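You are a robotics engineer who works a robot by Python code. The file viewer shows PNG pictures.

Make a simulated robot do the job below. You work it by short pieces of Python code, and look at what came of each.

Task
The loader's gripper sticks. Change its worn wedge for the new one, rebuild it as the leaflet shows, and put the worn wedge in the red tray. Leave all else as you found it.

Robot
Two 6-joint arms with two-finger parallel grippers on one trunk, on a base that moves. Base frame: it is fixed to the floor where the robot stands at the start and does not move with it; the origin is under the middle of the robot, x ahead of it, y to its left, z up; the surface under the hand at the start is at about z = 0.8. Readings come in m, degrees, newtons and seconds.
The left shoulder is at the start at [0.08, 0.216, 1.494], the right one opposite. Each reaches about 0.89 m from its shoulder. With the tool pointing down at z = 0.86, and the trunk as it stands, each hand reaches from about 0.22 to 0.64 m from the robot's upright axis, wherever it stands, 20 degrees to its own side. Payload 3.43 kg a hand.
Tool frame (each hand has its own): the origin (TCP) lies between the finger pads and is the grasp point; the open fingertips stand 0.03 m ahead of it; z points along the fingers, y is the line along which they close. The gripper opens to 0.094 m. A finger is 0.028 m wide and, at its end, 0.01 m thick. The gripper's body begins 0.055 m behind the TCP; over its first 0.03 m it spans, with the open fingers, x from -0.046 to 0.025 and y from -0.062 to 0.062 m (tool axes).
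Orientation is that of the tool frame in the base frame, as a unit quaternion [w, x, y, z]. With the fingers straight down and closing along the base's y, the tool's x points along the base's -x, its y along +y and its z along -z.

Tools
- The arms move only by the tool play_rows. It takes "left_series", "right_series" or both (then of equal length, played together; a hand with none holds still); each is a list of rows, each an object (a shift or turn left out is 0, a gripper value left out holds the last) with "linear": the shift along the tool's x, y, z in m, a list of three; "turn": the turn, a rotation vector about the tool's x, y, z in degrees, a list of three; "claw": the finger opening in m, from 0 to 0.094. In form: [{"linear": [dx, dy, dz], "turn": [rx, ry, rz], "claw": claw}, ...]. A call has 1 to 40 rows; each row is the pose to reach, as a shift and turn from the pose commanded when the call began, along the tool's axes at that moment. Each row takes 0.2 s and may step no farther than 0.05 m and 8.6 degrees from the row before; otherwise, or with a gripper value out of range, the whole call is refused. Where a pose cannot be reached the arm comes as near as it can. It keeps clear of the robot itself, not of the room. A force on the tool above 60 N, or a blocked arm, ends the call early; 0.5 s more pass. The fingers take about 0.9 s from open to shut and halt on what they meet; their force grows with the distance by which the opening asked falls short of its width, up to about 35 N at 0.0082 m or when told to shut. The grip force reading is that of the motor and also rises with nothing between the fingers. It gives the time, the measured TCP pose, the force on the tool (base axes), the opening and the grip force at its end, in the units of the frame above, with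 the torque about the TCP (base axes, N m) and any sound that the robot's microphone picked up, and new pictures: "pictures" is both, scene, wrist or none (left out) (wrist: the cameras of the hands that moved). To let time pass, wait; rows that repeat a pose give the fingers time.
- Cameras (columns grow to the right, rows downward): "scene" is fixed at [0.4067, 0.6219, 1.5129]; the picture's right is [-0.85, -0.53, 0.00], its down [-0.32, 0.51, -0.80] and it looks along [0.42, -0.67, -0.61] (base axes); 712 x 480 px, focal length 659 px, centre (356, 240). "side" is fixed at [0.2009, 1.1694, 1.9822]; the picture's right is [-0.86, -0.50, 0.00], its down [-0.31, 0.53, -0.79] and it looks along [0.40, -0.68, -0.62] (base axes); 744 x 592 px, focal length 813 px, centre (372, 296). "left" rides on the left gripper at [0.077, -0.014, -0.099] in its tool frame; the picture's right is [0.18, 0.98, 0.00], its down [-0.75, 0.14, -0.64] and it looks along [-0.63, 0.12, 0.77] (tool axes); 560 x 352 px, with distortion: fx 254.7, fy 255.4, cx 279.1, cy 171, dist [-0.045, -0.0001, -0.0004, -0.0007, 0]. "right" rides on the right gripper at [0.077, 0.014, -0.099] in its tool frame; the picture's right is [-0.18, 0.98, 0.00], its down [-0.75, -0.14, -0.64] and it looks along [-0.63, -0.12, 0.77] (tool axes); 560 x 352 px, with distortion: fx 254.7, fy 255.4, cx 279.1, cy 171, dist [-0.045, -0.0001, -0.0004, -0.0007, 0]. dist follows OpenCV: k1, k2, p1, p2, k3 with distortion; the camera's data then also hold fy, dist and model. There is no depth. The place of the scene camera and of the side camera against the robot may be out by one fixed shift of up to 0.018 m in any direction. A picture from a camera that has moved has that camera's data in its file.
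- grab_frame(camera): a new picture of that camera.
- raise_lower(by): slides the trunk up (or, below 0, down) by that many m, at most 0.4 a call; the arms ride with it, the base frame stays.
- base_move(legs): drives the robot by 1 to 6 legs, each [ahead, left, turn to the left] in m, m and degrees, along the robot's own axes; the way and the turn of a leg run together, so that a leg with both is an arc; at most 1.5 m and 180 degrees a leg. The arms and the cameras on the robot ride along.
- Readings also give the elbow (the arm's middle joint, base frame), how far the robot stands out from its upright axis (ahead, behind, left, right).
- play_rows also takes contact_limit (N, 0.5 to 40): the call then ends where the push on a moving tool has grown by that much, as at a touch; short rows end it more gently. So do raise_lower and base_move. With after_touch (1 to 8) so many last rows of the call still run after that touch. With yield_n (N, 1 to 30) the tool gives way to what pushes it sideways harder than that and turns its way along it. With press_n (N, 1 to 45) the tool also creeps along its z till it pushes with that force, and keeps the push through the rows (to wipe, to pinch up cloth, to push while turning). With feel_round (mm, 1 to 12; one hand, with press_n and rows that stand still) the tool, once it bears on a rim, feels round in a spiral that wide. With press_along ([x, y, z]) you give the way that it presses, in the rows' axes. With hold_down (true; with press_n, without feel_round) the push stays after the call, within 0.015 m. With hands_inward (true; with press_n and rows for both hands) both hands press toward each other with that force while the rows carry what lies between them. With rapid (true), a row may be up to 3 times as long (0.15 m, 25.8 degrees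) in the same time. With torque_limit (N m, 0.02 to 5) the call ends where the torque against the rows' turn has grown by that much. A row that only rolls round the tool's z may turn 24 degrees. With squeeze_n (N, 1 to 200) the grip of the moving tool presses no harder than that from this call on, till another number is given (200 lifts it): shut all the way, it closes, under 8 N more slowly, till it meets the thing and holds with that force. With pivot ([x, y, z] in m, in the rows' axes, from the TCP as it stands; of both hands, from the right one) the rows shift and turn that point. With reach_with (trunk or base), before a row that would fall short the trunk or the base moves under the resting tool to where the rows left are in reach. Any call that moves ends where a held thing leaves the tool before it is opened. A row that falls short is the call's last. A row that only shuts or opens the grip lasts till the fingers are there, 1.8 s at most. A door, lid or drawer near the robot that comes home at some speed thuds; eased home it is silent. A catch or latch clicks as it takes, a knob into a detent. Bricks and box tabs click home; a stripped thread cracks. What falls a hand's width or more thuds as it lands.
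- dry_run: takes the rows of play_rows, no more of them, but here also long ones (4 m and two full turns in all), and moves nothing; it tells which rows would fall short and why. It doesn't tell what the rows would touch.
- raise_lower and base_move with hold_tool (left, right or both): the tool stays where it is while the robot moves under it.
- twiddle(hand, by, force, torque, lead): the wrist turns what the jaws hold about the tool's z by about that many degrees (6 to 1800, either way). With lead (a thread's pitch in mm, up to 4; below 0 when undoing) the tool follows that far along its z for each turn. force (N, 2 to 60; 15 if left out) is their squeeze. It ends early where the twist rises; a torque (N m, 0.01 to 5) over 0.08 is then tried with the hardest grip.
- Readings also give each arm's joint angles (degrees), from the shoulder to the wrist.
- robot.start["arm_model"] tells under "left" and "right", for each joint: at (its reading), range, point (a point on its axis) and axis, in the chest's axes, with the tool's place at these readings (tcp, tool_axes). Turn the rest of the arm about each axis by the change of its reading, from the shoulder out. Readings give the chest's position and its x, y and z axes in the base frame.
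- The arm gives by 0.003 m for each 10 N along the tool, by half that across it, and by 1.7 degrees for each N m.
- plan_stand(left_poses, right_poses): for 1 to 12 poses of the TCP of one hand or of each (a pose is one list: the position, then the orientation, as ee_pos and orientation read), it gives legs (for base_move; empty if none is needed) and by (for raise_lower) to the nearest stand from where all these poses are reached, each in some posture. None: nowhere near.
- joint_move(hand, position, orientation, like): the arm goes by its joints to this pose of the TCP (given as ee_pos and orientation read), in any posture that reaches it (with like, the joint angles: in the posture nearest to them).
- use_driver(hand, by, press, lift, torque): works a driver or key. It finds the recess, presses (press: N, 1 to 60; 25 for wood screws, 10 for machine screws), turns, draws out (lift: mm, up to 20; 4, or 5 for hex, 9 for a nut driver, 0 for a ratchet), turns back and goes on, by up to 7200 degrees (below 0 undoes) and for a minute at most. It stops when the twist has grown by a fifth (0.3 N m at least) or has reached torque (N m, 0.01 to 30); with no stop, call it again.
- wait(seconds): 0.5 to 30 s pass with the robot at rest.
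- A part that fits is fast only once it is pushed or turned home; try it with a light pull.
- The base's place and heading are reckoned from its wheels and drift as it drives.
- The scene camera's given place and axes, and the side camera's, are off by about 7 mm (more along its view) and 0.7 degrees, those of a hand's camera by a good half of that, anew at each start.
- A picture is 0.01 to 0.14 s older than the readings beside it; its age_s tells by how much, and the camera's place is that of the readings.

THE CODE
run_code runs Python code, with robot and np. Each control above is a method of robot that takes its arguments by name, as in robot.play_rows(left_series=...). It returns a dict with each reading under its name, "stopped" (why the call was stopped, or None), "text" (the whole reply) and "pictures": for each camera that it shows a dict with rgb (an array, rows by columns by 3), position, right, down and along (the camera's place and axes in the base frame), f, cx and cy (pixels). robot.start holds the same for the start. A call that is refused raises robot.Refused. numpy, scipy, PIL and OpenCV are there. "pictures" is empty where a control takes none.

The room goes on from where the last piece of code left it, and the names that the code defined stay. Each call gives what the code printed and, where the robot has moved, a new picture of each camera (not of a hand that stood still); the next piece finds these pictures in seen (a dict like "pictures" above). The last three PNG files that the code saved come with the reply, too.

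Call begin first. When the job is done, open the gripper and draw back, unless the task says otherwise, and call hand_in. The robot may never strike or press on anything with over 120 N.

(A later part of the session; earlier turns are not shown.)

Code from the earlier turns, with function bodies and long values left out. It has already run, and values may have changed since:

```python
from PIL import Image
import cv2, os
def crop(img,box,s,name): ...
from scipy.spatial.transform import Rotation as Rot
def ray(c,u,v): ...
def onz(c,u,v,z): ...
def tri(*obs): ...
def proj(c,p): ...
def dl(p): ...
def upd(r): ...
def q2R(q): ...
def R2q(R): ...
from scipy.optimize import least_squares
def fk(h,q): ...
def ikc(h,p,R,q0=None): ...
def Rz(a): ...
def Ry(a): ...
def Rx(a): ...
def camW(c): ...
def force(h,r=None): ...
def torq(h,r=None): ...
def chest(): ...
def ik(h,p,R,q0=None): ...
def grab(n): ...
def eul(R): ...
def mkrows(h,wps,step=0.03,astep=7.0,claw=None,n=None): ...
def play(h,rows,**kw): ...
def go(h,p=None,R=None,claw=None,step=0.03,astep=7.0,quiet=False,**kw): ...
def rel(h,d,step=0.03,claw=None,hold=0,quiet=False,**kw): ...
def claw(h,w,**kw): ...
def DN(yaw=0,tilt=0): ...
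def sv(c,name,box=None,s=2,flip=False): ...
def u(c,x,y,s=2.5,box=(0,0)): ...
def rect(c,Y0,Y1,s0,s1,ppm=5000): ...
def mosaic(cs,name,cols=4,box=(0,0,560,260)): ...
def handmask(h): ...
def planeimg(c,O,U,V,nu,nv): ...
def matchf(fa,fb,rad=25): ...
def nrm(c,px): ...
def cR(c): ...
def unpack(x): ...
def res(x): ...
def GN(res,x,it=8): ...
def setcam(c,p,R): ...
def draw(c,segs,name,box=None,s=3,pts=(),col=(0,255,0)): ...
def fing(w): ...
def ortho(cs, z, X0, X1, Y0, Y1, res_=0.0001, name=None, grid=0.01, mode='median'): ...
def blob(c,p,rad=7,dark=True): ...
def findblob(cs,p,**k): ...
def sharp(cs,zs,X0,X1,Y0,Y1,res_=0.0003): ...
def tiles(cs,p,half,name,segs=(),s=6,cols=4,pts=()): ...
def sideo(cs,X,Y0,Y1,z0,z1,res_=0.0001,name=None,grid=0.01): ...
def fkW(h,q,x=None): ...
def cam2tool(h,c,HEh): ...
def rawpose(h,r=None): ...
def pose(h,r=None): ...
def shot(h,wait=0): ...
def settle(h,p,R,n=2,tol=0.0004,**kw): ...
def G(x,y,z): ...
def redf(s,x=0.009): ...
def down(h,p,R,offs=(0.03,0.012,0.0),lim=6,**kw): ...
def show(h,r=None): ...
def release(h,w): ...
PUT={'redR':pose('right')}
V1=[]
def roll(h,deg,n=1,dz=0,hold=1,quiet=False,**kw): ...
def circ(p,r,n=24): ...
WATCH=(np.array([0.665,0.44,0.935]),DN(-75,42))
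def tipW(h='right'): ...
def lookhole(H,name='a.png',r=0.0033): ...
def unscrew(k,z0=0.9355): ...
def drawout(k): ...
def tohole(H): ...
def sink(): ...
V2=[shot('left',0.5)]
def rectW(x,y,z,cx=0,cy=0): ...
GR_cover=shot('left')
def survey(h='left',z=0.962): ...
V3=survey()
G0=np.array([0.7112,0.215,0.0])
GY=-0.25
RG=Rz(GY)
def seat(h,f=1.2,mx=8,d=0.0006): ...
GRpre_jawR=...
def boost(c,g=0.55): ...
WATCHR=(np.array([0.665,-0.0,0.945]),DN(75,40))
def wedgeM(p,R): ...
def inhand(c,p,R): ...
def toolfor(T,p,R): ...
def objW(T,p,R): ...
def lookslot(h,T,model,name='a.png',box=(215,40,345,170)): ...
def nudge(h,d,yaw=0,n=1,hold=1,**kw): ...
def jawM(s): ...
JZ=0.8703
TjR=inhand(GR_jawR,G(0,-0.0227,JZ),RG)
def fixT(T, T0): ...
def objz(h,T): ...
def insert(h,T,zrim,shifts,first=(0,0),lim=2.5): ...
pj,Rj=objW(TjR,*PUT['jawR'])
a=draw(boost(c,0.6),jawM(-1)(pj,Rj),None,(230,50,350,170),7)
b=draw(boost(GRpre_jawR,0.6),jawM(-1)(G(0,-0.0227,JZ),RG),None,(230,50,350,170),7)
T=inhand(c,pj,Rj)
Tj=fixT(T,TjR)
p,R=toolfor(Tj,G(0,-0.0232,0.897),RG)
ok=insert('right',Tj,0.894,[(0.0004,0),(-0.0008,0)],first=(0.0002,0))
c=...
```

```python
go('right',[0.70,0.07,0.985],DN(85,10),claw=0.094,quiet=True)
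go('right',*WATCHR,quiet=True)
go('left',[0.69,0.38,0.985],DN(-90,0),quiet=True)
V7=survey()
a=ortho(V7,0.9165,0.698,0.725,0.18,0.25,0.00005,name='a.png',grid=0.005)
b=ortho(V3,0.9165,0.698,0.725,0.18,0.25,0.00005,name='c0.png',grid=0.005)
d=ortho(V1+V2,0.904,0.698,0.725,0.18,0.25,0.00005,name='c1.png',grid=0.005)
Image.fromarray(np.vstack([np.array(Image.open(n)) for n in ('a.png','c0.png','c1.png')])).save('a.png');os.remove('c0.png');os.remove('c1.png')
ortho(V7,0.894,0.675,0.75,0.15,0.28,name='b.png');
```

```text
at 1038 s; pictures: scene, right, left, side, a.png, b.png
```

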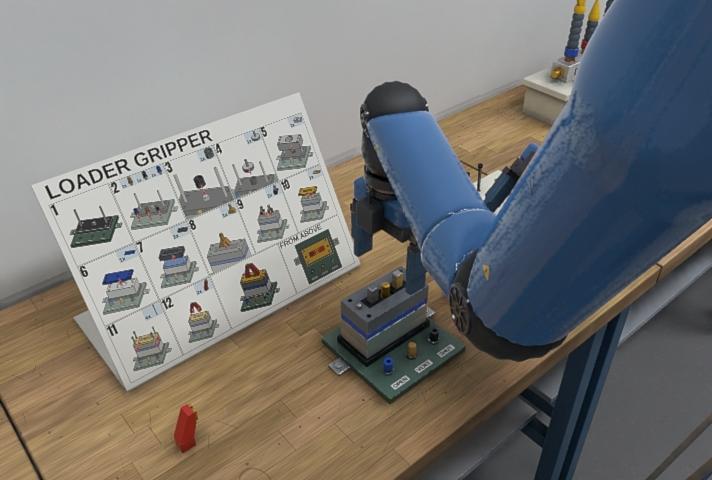

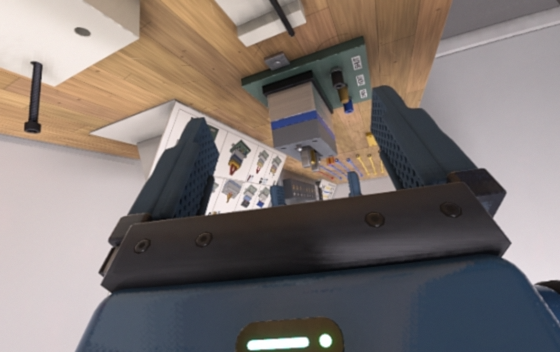

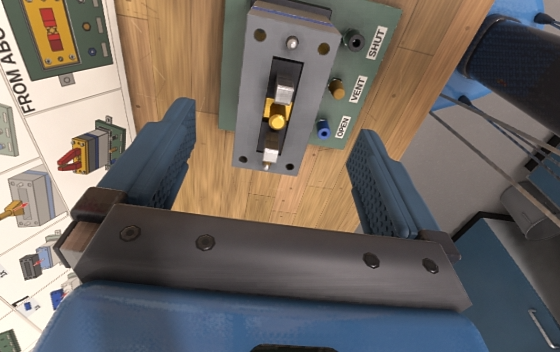

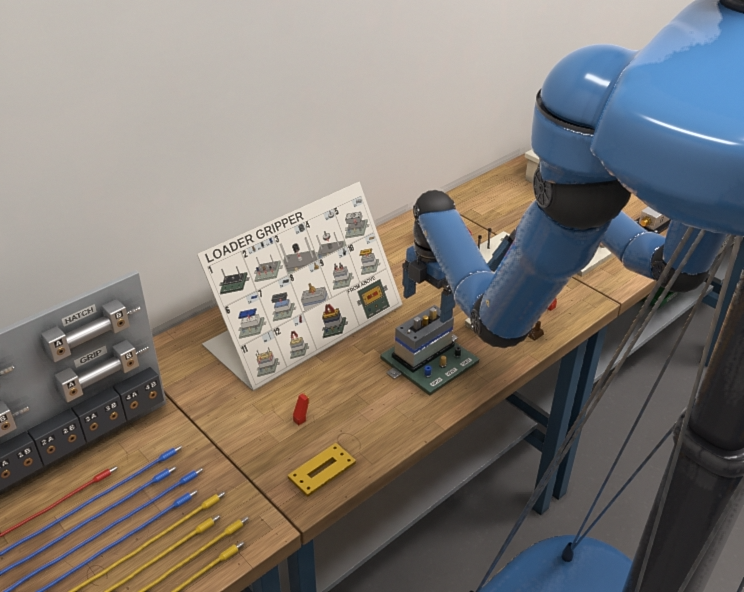

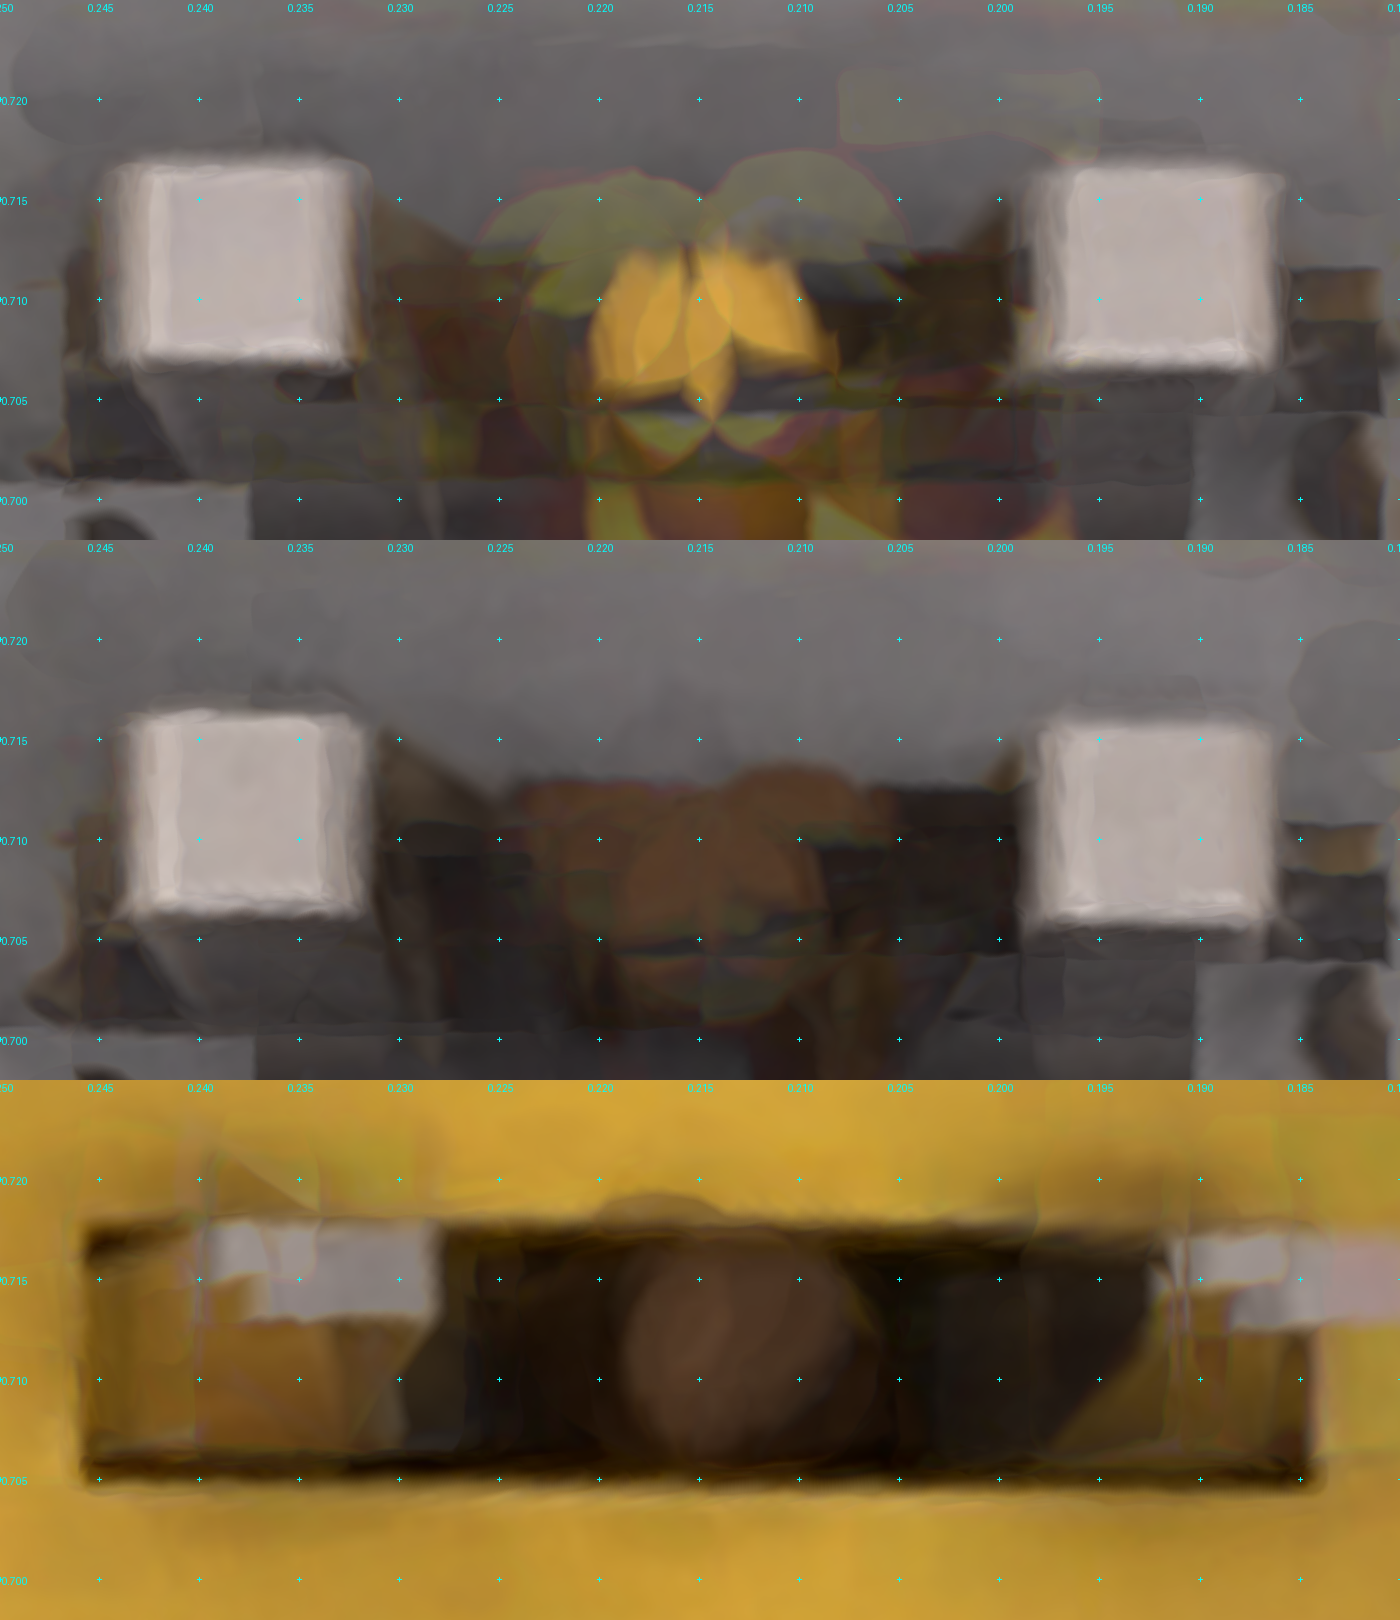

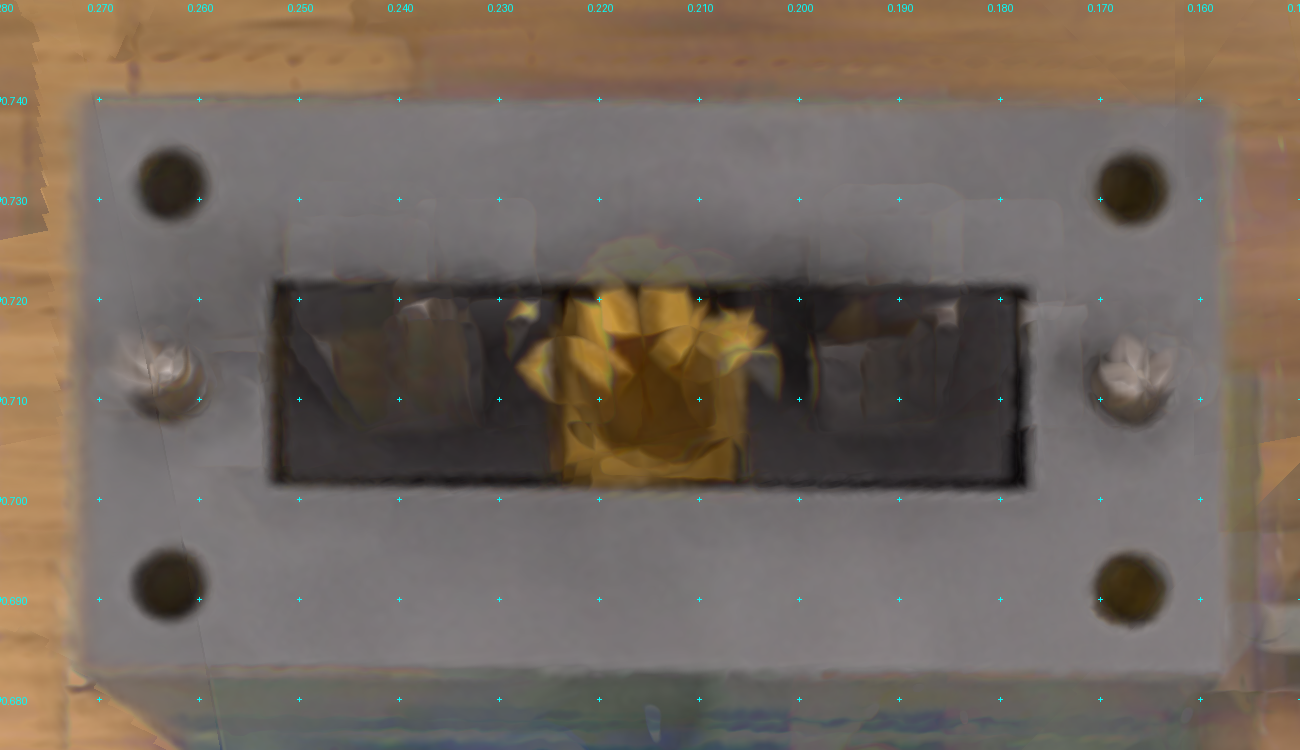

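```python
go('left',G(0,0.0245,0.965),DN(0),claw=0.025,quiet=True)
go('left',G(0,0.0245,0.965),DN(-90+GY),quiet=True)
down('left',G(0.0004,0.0245,0.929),DN(-90+GY),offs=(0.022,0.009,0))
claw('left',0,squeeze_n=15)
def holes_pose(c,z=0.894):
    # offset of the picture's screw holes from their model place: the hand's true shift against the housing
    e=[]
    for a in (-0.02,0.02):
        for b in (-0.048,0.048):
            Pm=G(a,b,z)
            if np.linalg.norm(Pm[:2]-c['position'][:2])>0.1: continue
            o=blob(c,Pm,rad=10)
            if o: e.append(onz(c,o[1],o[2],z)-Pm)
    return c['tp']-np.mean(e,0)
p0=holes_pose(shot('left'));print(p0)
for i in range(4):
    nudge('left',[0,-0.0004,0],hold=2)
    p1=holes_pose(shot('left'));print((p1-p0)*1e3)
    if p1[1]-p0[1]<-0.0005 or force('left')[1]>2: break
```

```text
l p [0.7129 0.2385 0.9303] ang [-90.    -0.11   0.07] F [0.4 0.  0.6] T [-0.01 -0.01 -0.03] w 0.025 gf 0.1 t 1046.7  
l p [0.7117 0.2393 0.9295] ang [-90.04  -0.03  -0.1 ] F [-0.4  0.6  0.3] T [ 0.06 -0.    0.  ] w 0.0096 gf 17.2 t 1048.5  
[0.7117 0.2392 0.9295]
l p [0.7117 0.2393 0.9295] ang [-90.04  -0.03  -0.1 ] F [-1.  -0.8 -0.1] T [ 0.04  0.03 -0.04] w 0.0096 gf 17.6 t 1049.2  
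[-0.01   -0.0144  0.001 ]
l p [0.7121 0.2387 0.9295] ang [-90.04  -0.08   0.04] F [-2.5  1.3  1.8] T [0.05 0.03 0.04] w 0.0096 gf 17.2 t 1049.9  
[ 0.0443 -0.2682 -0.0428]
l p [0.7122 0.2387 0.9295] ang [-90.04  -0.08   0.04] F [-2.   1.8  1.4] T [ 0.04  0.06 -0.02] w 0.0096 gf 17.2 t 1050.6  
[ 0.0796 -0.3334  0.0429]
l p [0.7121 0.238  0.9295] ang [-90.04  -0.08   0.04] F [-0.6  2.1  0.2] T [ 0.05  0.06 -0.02] w 0.0096 gf 17.4 t 1051.3  
[ 0.0795 -1.3664 -0.0933]
at 1051 s; pictures: scene, left, side
```

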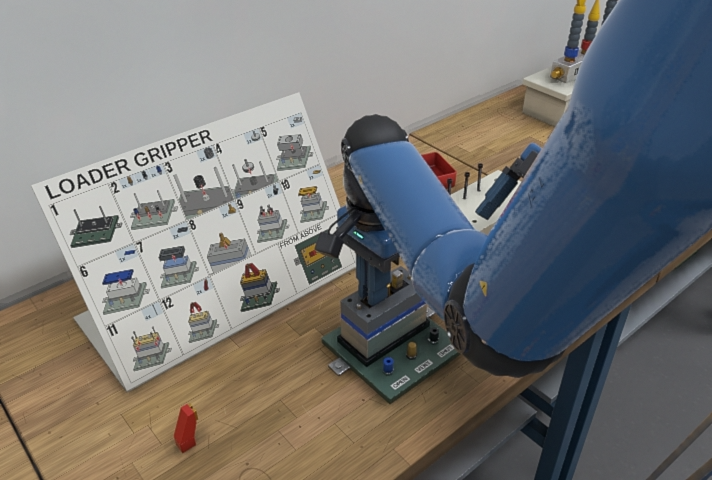

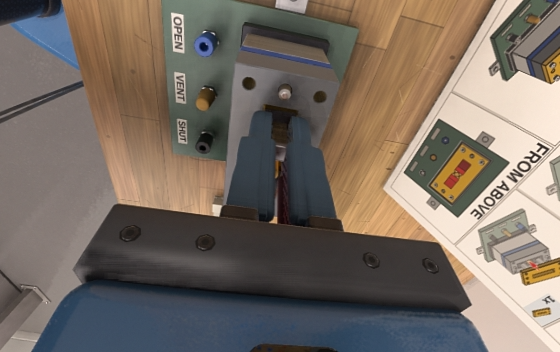

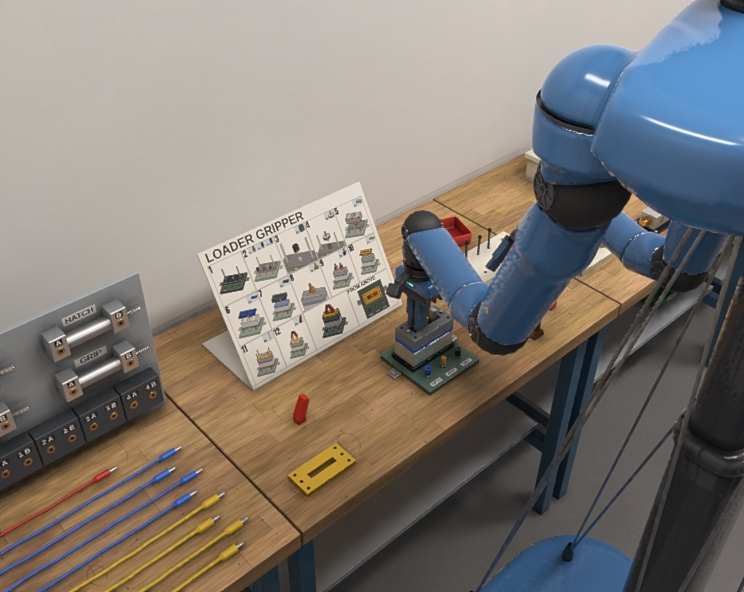

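```python
release('left',0.025)
rel('left',[0,0,0.035],step=0.01,quiet=True)
claw('left',0.094,squeeze_n=200)
V7=survey()
a=ortho(V7,0.9165,0.698,0.725,0.18,0.25,0.00005,name='a.png',grid=0.005)
b=ortho(V3,0.9165,0.698,0.725,0.18,0.25,0.00005,name='c0.png',grid=0.005)
Image.fromarray(np.vstack([np.array(Image.open(n)) for n in ('a.png','c0.png')])).save('a.png');os.remove('c0.png')
tiles([V7[3],V3[3],V7[4],V3[4]],G(0,0,0.9),75,'b.png',s=5,cols=2)
```

```text
l p [0.7123 0.2376 0.9291] ang [-90.07  -0.11   0.13] F [-0.7  1.6 -0.5] T [-0.03  0.   -0.03] w 0.0244 gf 0.0 t 1052.3  
l p [0.7118 0.2369 0.9645] ang [-90.13   0.17  -0.08] F [-0.1 -0.3  0.2] T [ 0.04 -0.02 -0.03] w 0.0941 gf 0.1 t 1054.9
at 1068 s; pictures: scene, left, side, a.png, b.png
```

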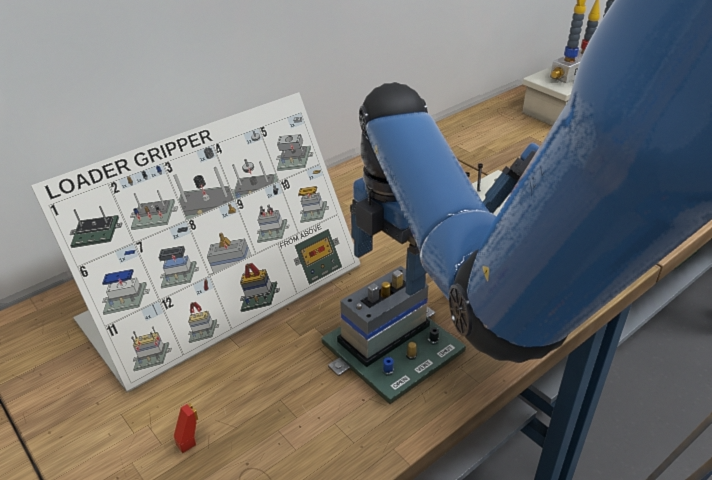

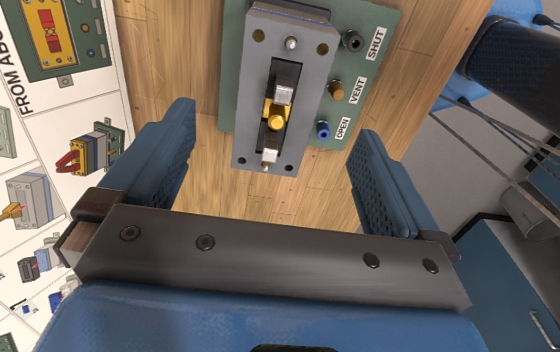

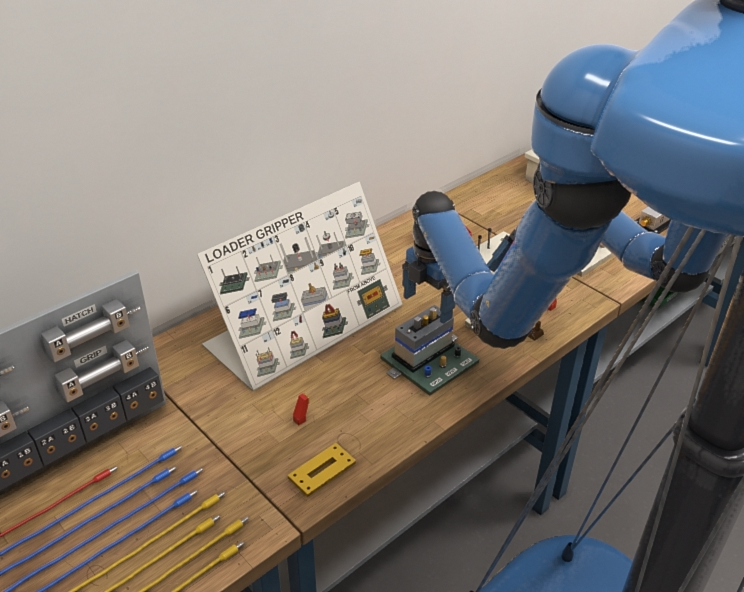

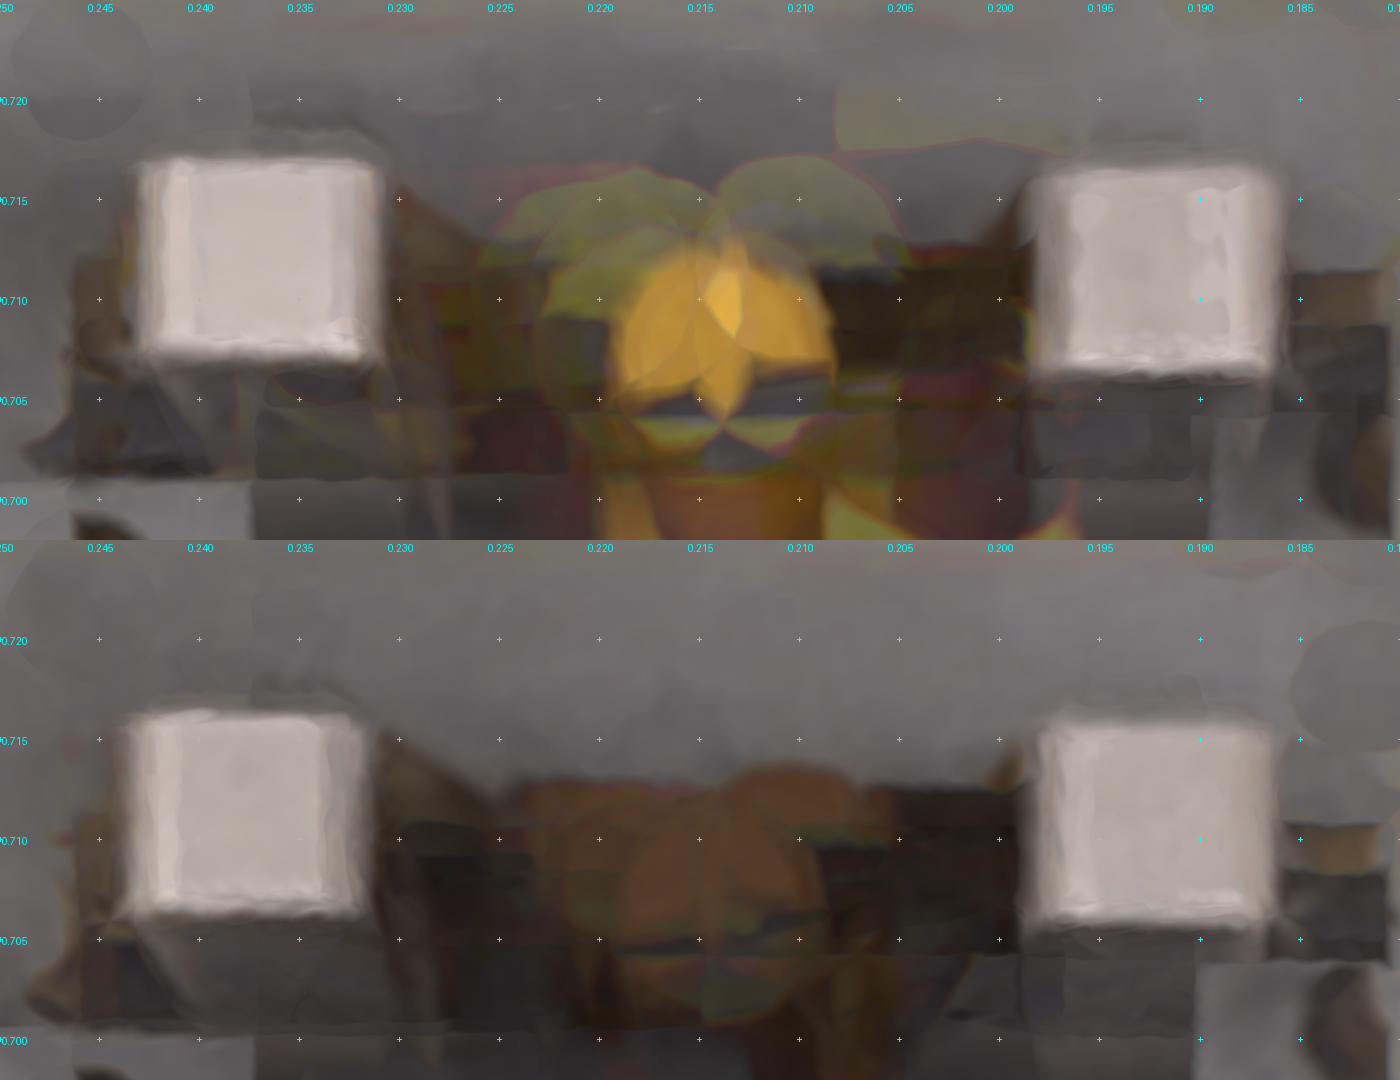

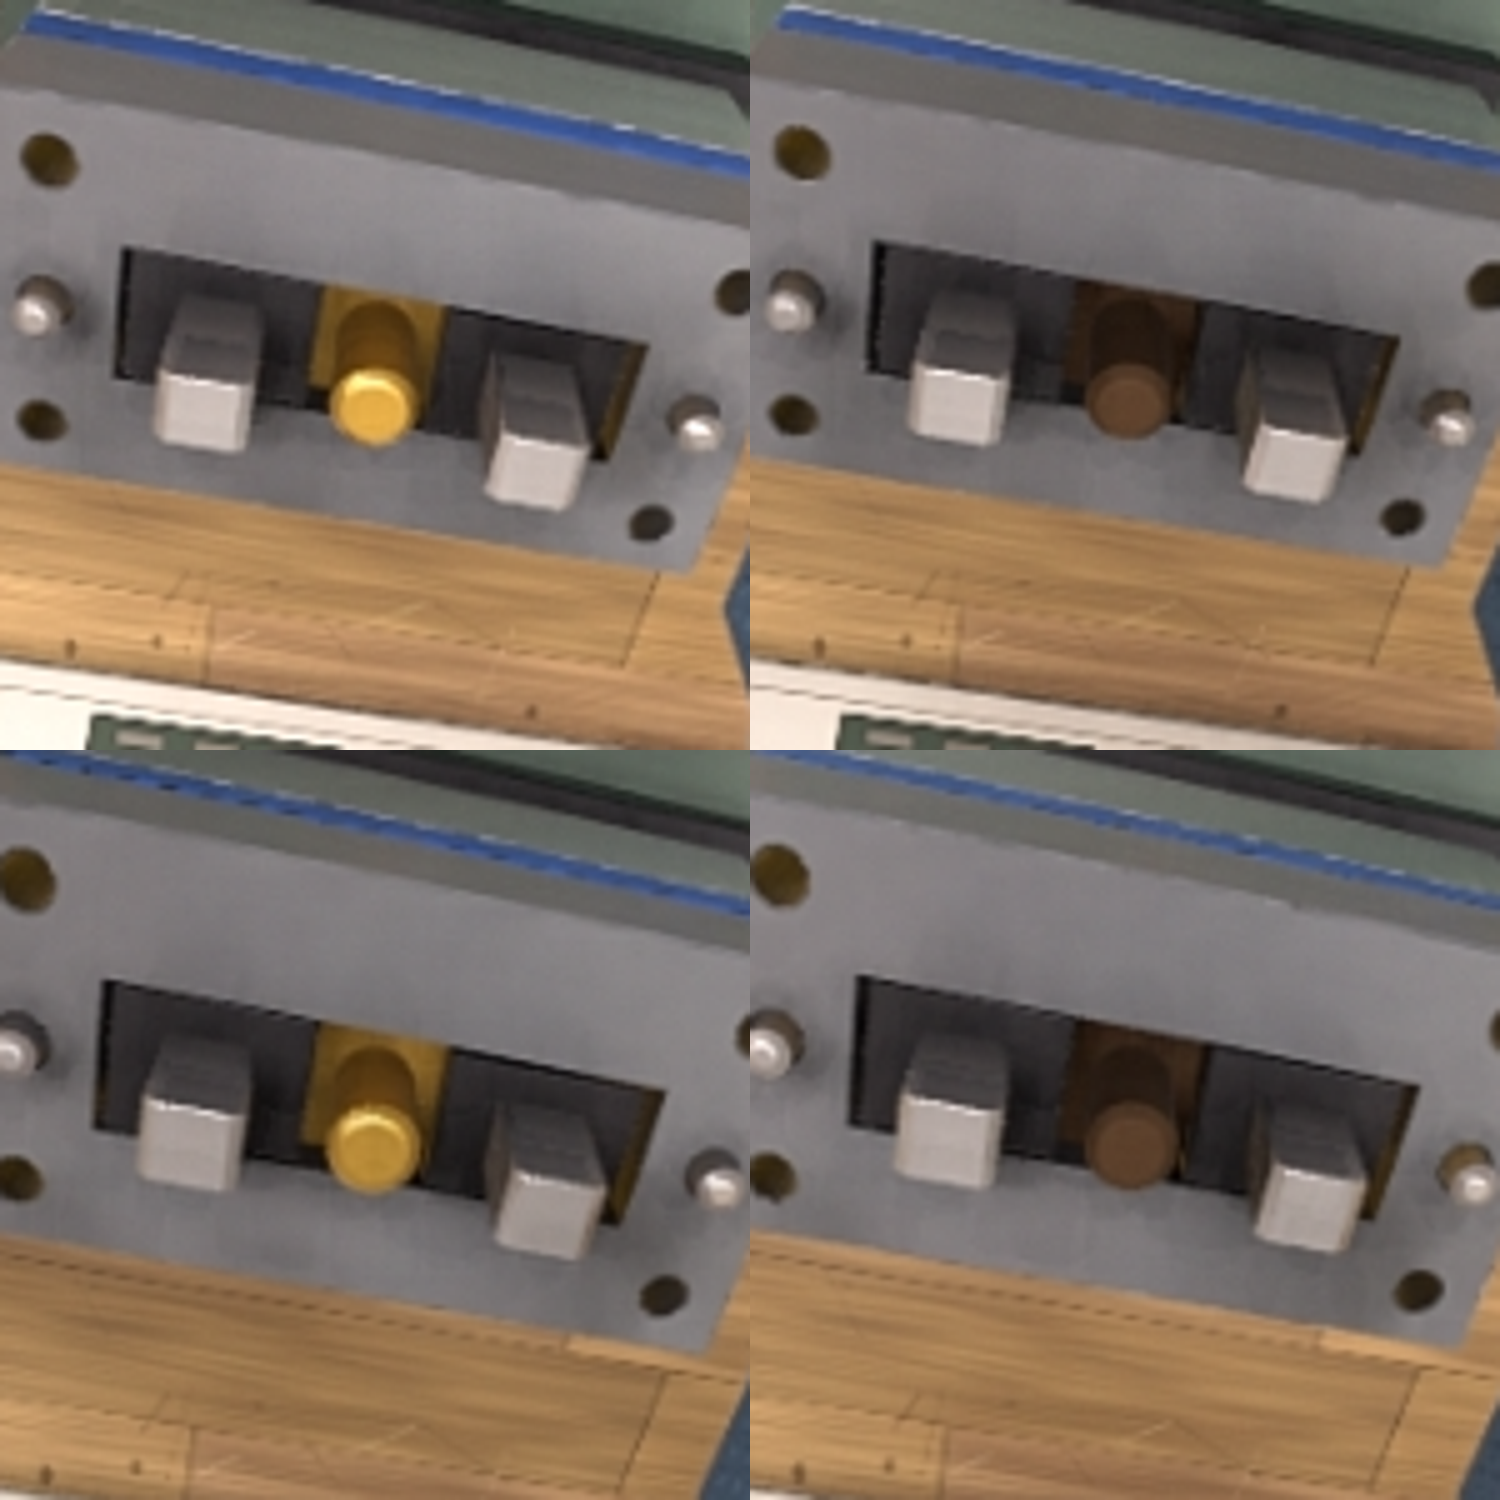

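```python
go('left',[0.68,0.32,0.975],DN(0),quiet=True)
go('left',[0.63,0.53,0.93],DN(-90),claw=0.08,quiet=True)
go('left',PUT['cover'][0]+[0,0,0.04],PUT['cover'][1],quiet=True)
down('left',PUT['cover'][0]+[0,0,0.0003],DN(-90),offs=(0.022,0.009,0))
claw('left',0)
rel('left',[0,0,0.03],step=0.01)
def fitcover(c,p,R,zt=0.01):
    pts=np.array([[a,b,zt] for a in (-0.02,0,0.02) for b in (-0.048,0.048)])
    for it in range(2):
        ob=[blob(c,p+R@q,rad=11 if np.linalg.norm((p+R@q-c['position'])[:2])<0.08 else 8) for q in pts]
        def f(x):
            Rr=Rot.from_rotvec(x[3:]).as_matrix()@R
            return np.r_[np.concatenate([proj(c,p+x[:3]+Rr@q)-o[1:] for q,o in zip(pts,ob) if o]),x[2]/0.001,x[3:5]/0.005]
        s=least_squares(f,np.zeros(6),x_scale=1e-3);p=p+s.x[:3];R=Rot.from_rotvec(s.x[3:]).as_matrix()@R
    print('res',s.fun.round(2));return p,R
p,R=fitcover(GR_cover,G(0,0,0.894),RG);print(p,np.degrees(Rot.from_matrix(R).as_rotvec()));Tc0=inhand(GR_cover,p,R);print(Tc0[0])
c=shot('left');p,R=fitcover(c,*objW(Tc0,c['tp'],c['tR']));Tc=inhand(c,p,R);print(Tc[0],np.degrees(Rot.from_matrix(Tc[1]@Tc0[1].T).as_rotvec()))
def coverM(p,R): return [circ(p+R@np.array([a,b,0.01]),0.0036) for a in (-0.02,0,0.02) for b in (-0.048,0.048)]+[[p+R@np.array([a*0.0066,b*0.031,0.01]) for a,b in ((1,1),(1,-1),(-1,-1),(-1,1),(1,1))]]
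draw(c,coverM(p,R),'a.png',(190,0,390,220),5);
```

```text
l p [0.6132 0.575  0.8338] ang [-90.34  -0.04  -0.04] F [-0.8 -0.5  0.4] T [ 0.01 -0.01 -0.03] w 0.0802 gf 0.1 t 1078.3  
l p [0.614  0.5755 0.8348] ang [-90.34   0.02  -0.01] F [ 0.2 -0.5  1. ] T [0.07 0.02 0.  ] w 0.0572 gf 35.2 t 1079.5  
l p [0.6138 0.5765 0.865 ] ang [-90.34  -0.01   0.01] F [-0.2 -0.4 -0.7] T [-0.02 -0.01  0.01] w 0.0572 gf 34.8 t 1080.4  
res [ 0.01  0.06  0.28  0.15 -0.04 -0.22 -0.43 -0.73  0.18  0.12  0.04  0.6   0.09  0.    0.04]
[0.7113 0.215  0.8943] [-0.011   0.0257 -0.2666]
[0.0003 0.0002 0.0342]
res [ 0.02  0.12 -0.18 -0.39 -0.05  0.11  0.13  0.43  0.07 -0.12  0.02 -0.07 -0.18  0.02 -0.01]
[0.0003 0.0002 0.0349] [-0.0049  0.0388 -0.0803]
at 1080 s; pictures: scene, left, side, a.png
```

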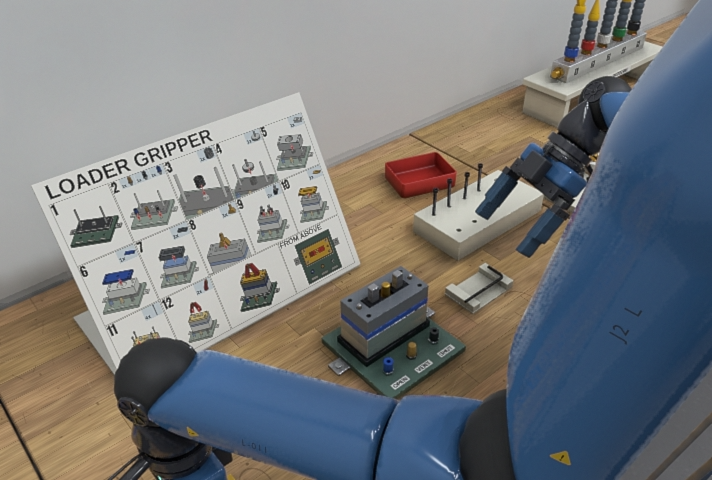

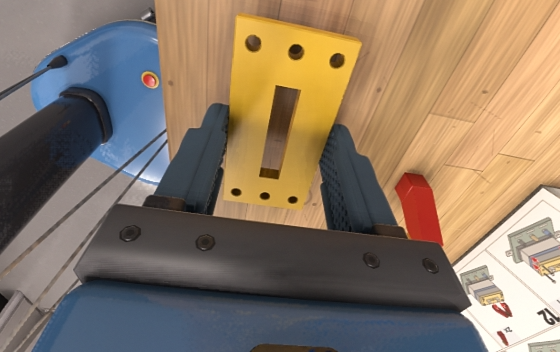

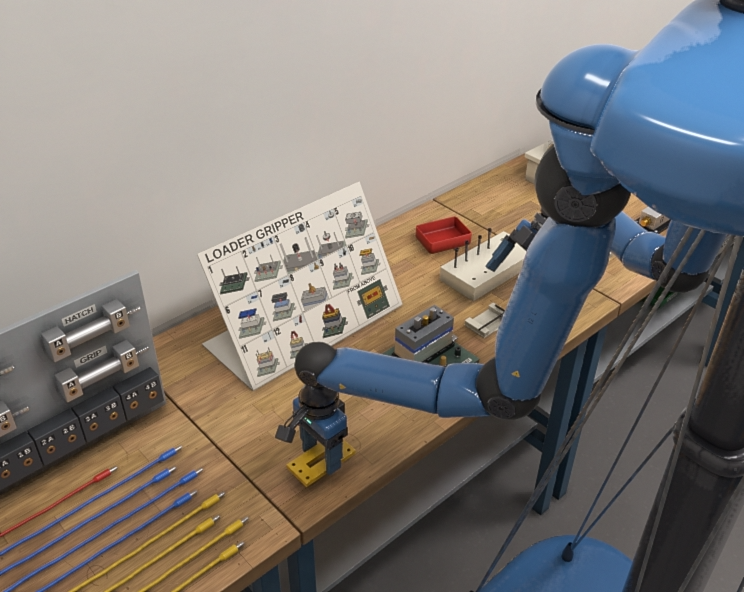

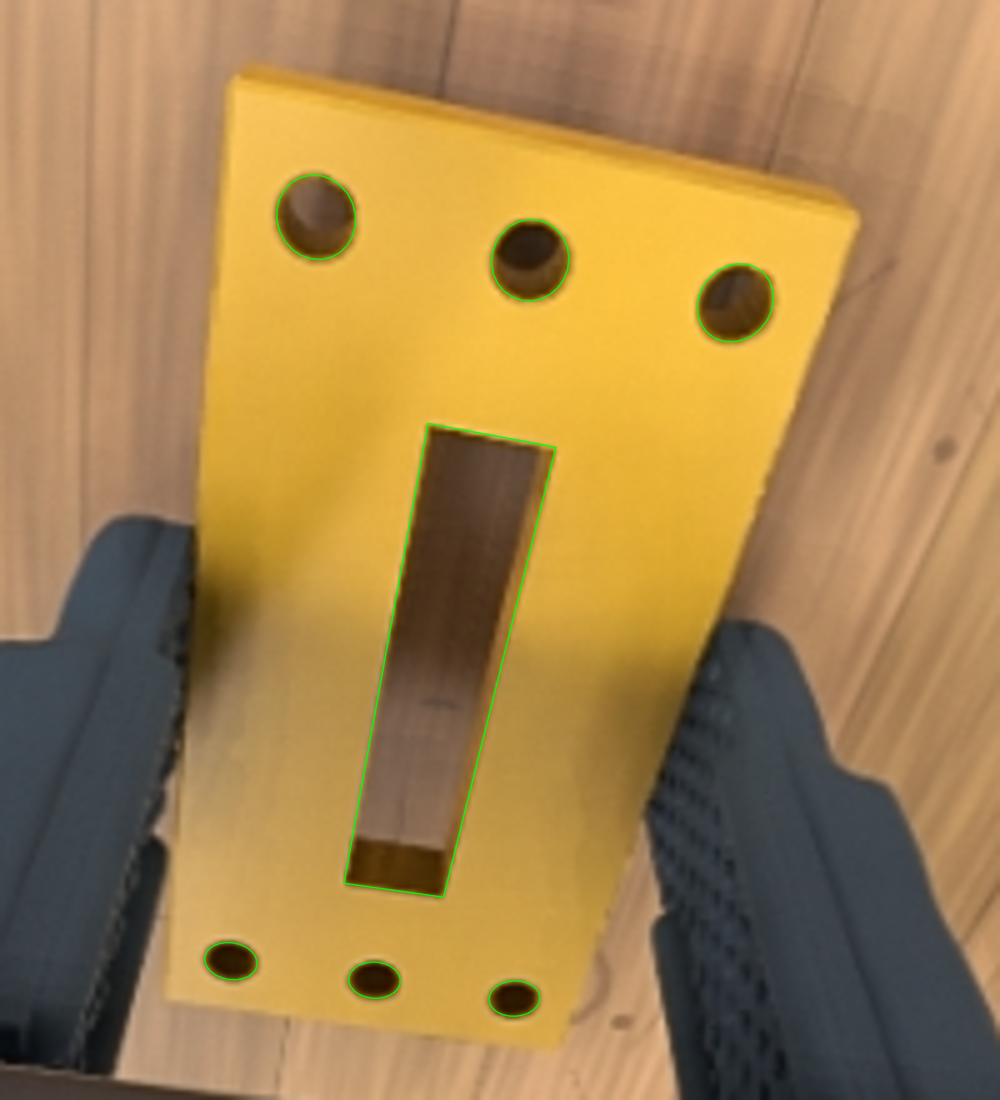

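```python
go('left',[0.63,0.54,0.97],DN(-90),quiet=True)
p,R=toolfor(Tc,G(0.0002,0,0.9195),RG)
go('left',p+[0,0,0.028],R,quiet=True)
down('left',p,R,offs=(0.015,0.006,0),lim=3)
def rep(h,T):
    c=shot(h);po,Ro=objW(T,c['tp'],c['tR']);print('obj-G mm',(RG.T@(po-G0))*1e3,'rot',np.degrees(Rot.from_matrix(RG.T@Ro).as_rotvec()));return c
c=rep('left',Tc);sv(c,'a.png',(190,0,390,220),5)
p,R=toolfor(Tc,G(0.0002,0,0.9105),RG)
r=go('left',p,R,step=0.001,contact_limit=2.5)
c=rep('left',Tc);sv(c,'b.png',(190,0,390,220),5)
```

```text
l p [0.7113 0.2153 0.9551] ang [-90.28   0.03   0.11] F [ 1.5 -0.6 -1.5] T [-0.01 -0.03  0.02] w 0.0572 gf 34.9 t 1086.9  
obj-G mm [  0.0307   0.8384 920.1043] rot [-0.025   0.1824  0.1172]
l p [0.7112 0.2141 0.9454] ang [-90.28   0.03   0.11] F [ 0.1 -0.4 -1. ] T [-0.02 -0.03  0.04] w 0.0572 gf 34.4 t 1089.3  
obj-G mm [  0.1017  -0.2451 910.5134] rot [-0.0088  0.1918  0.0951]
at 1089 s; pictures: scene, left, side, a.png, b.png
```

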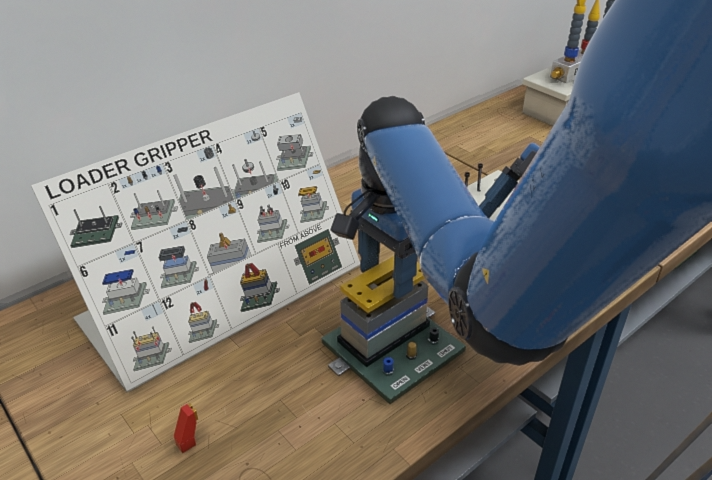

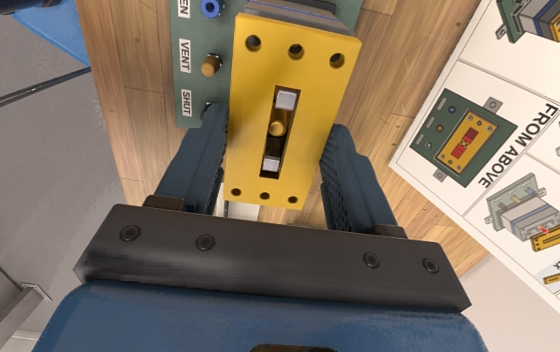

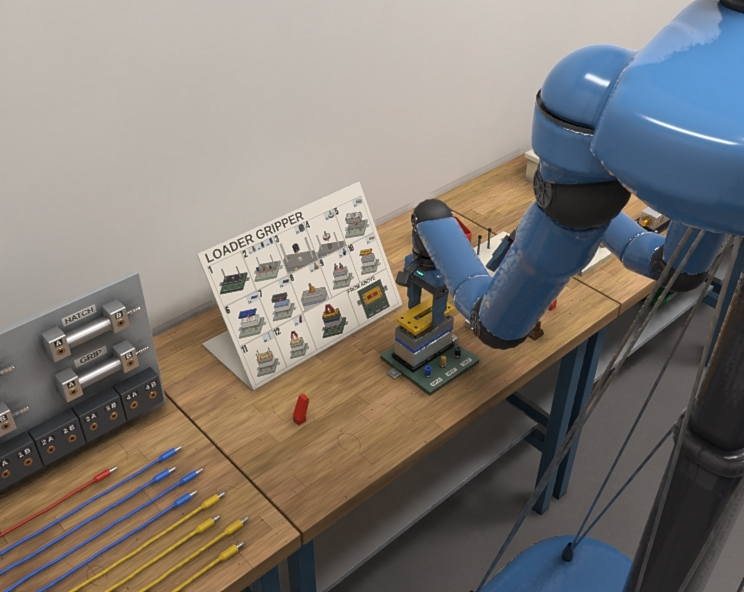

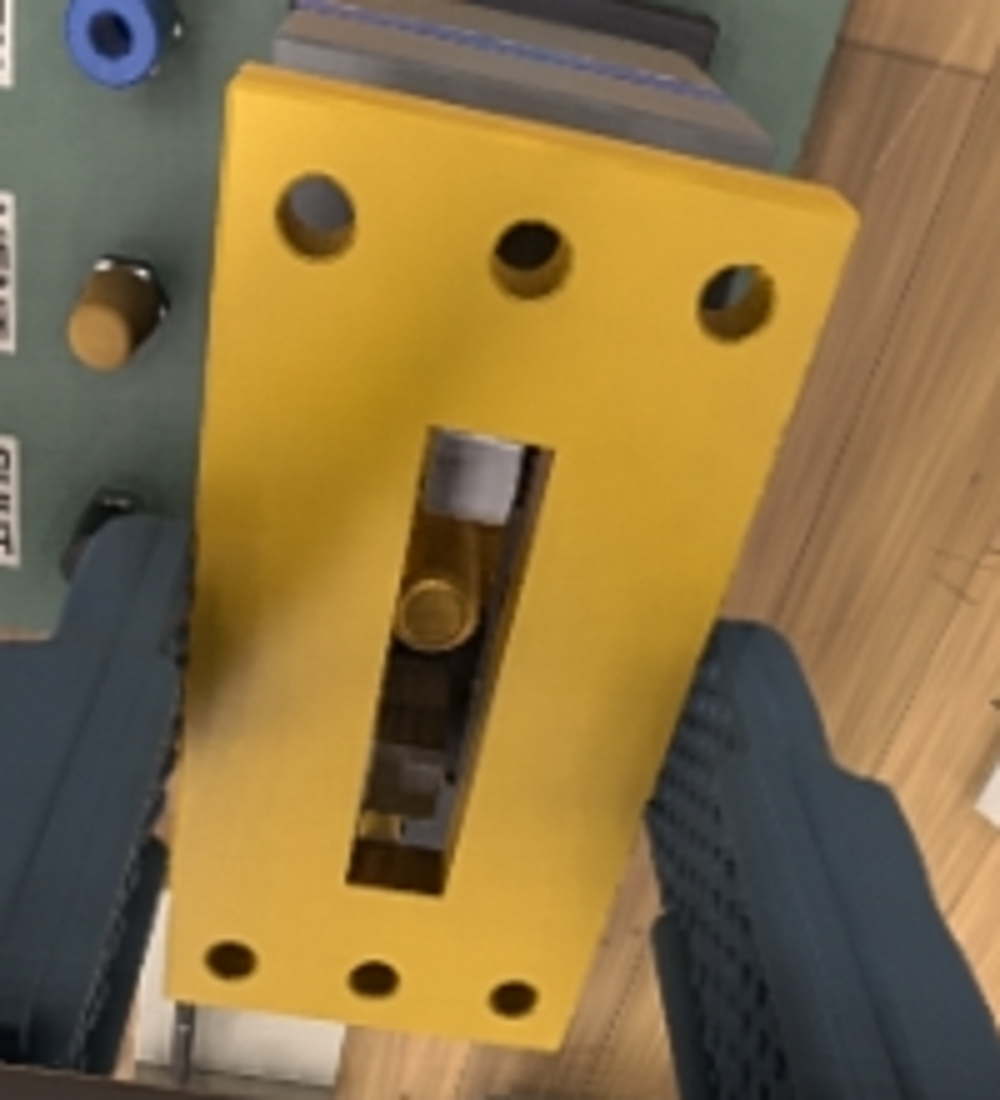

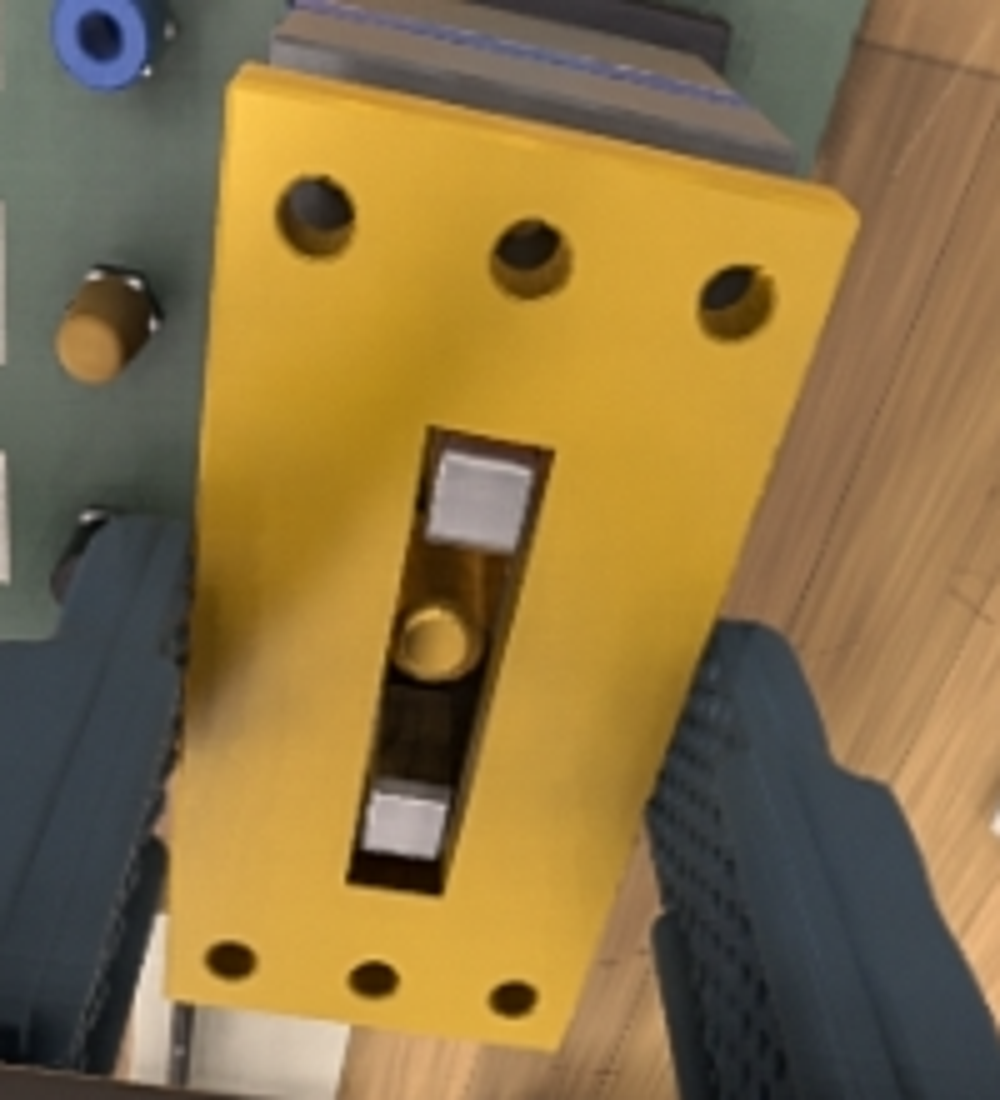

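```python
r=rel('left',[0.0001,0.0001,-0.021],step=0.001,contact_limit=3.5)
c=rep('left',Tc);sv(c,'b.png',(190,0,390,220),5)
```

```text
l p [0.7109 0.2146 0.9289] ang [-90.34  -0.02   0.14] F [-0.5  0.2 -1.5] T [ 0.01  0.   -0.03] w 0.0572 gf 35.4 t 1093.8 TOUCH in row 20  
obj-G mm [ -0.1143  -0.0857 893.8642] rot [0.0125 0.2243 0.0522]
at 1094 s; pictures: scene, left, side, b.png
```

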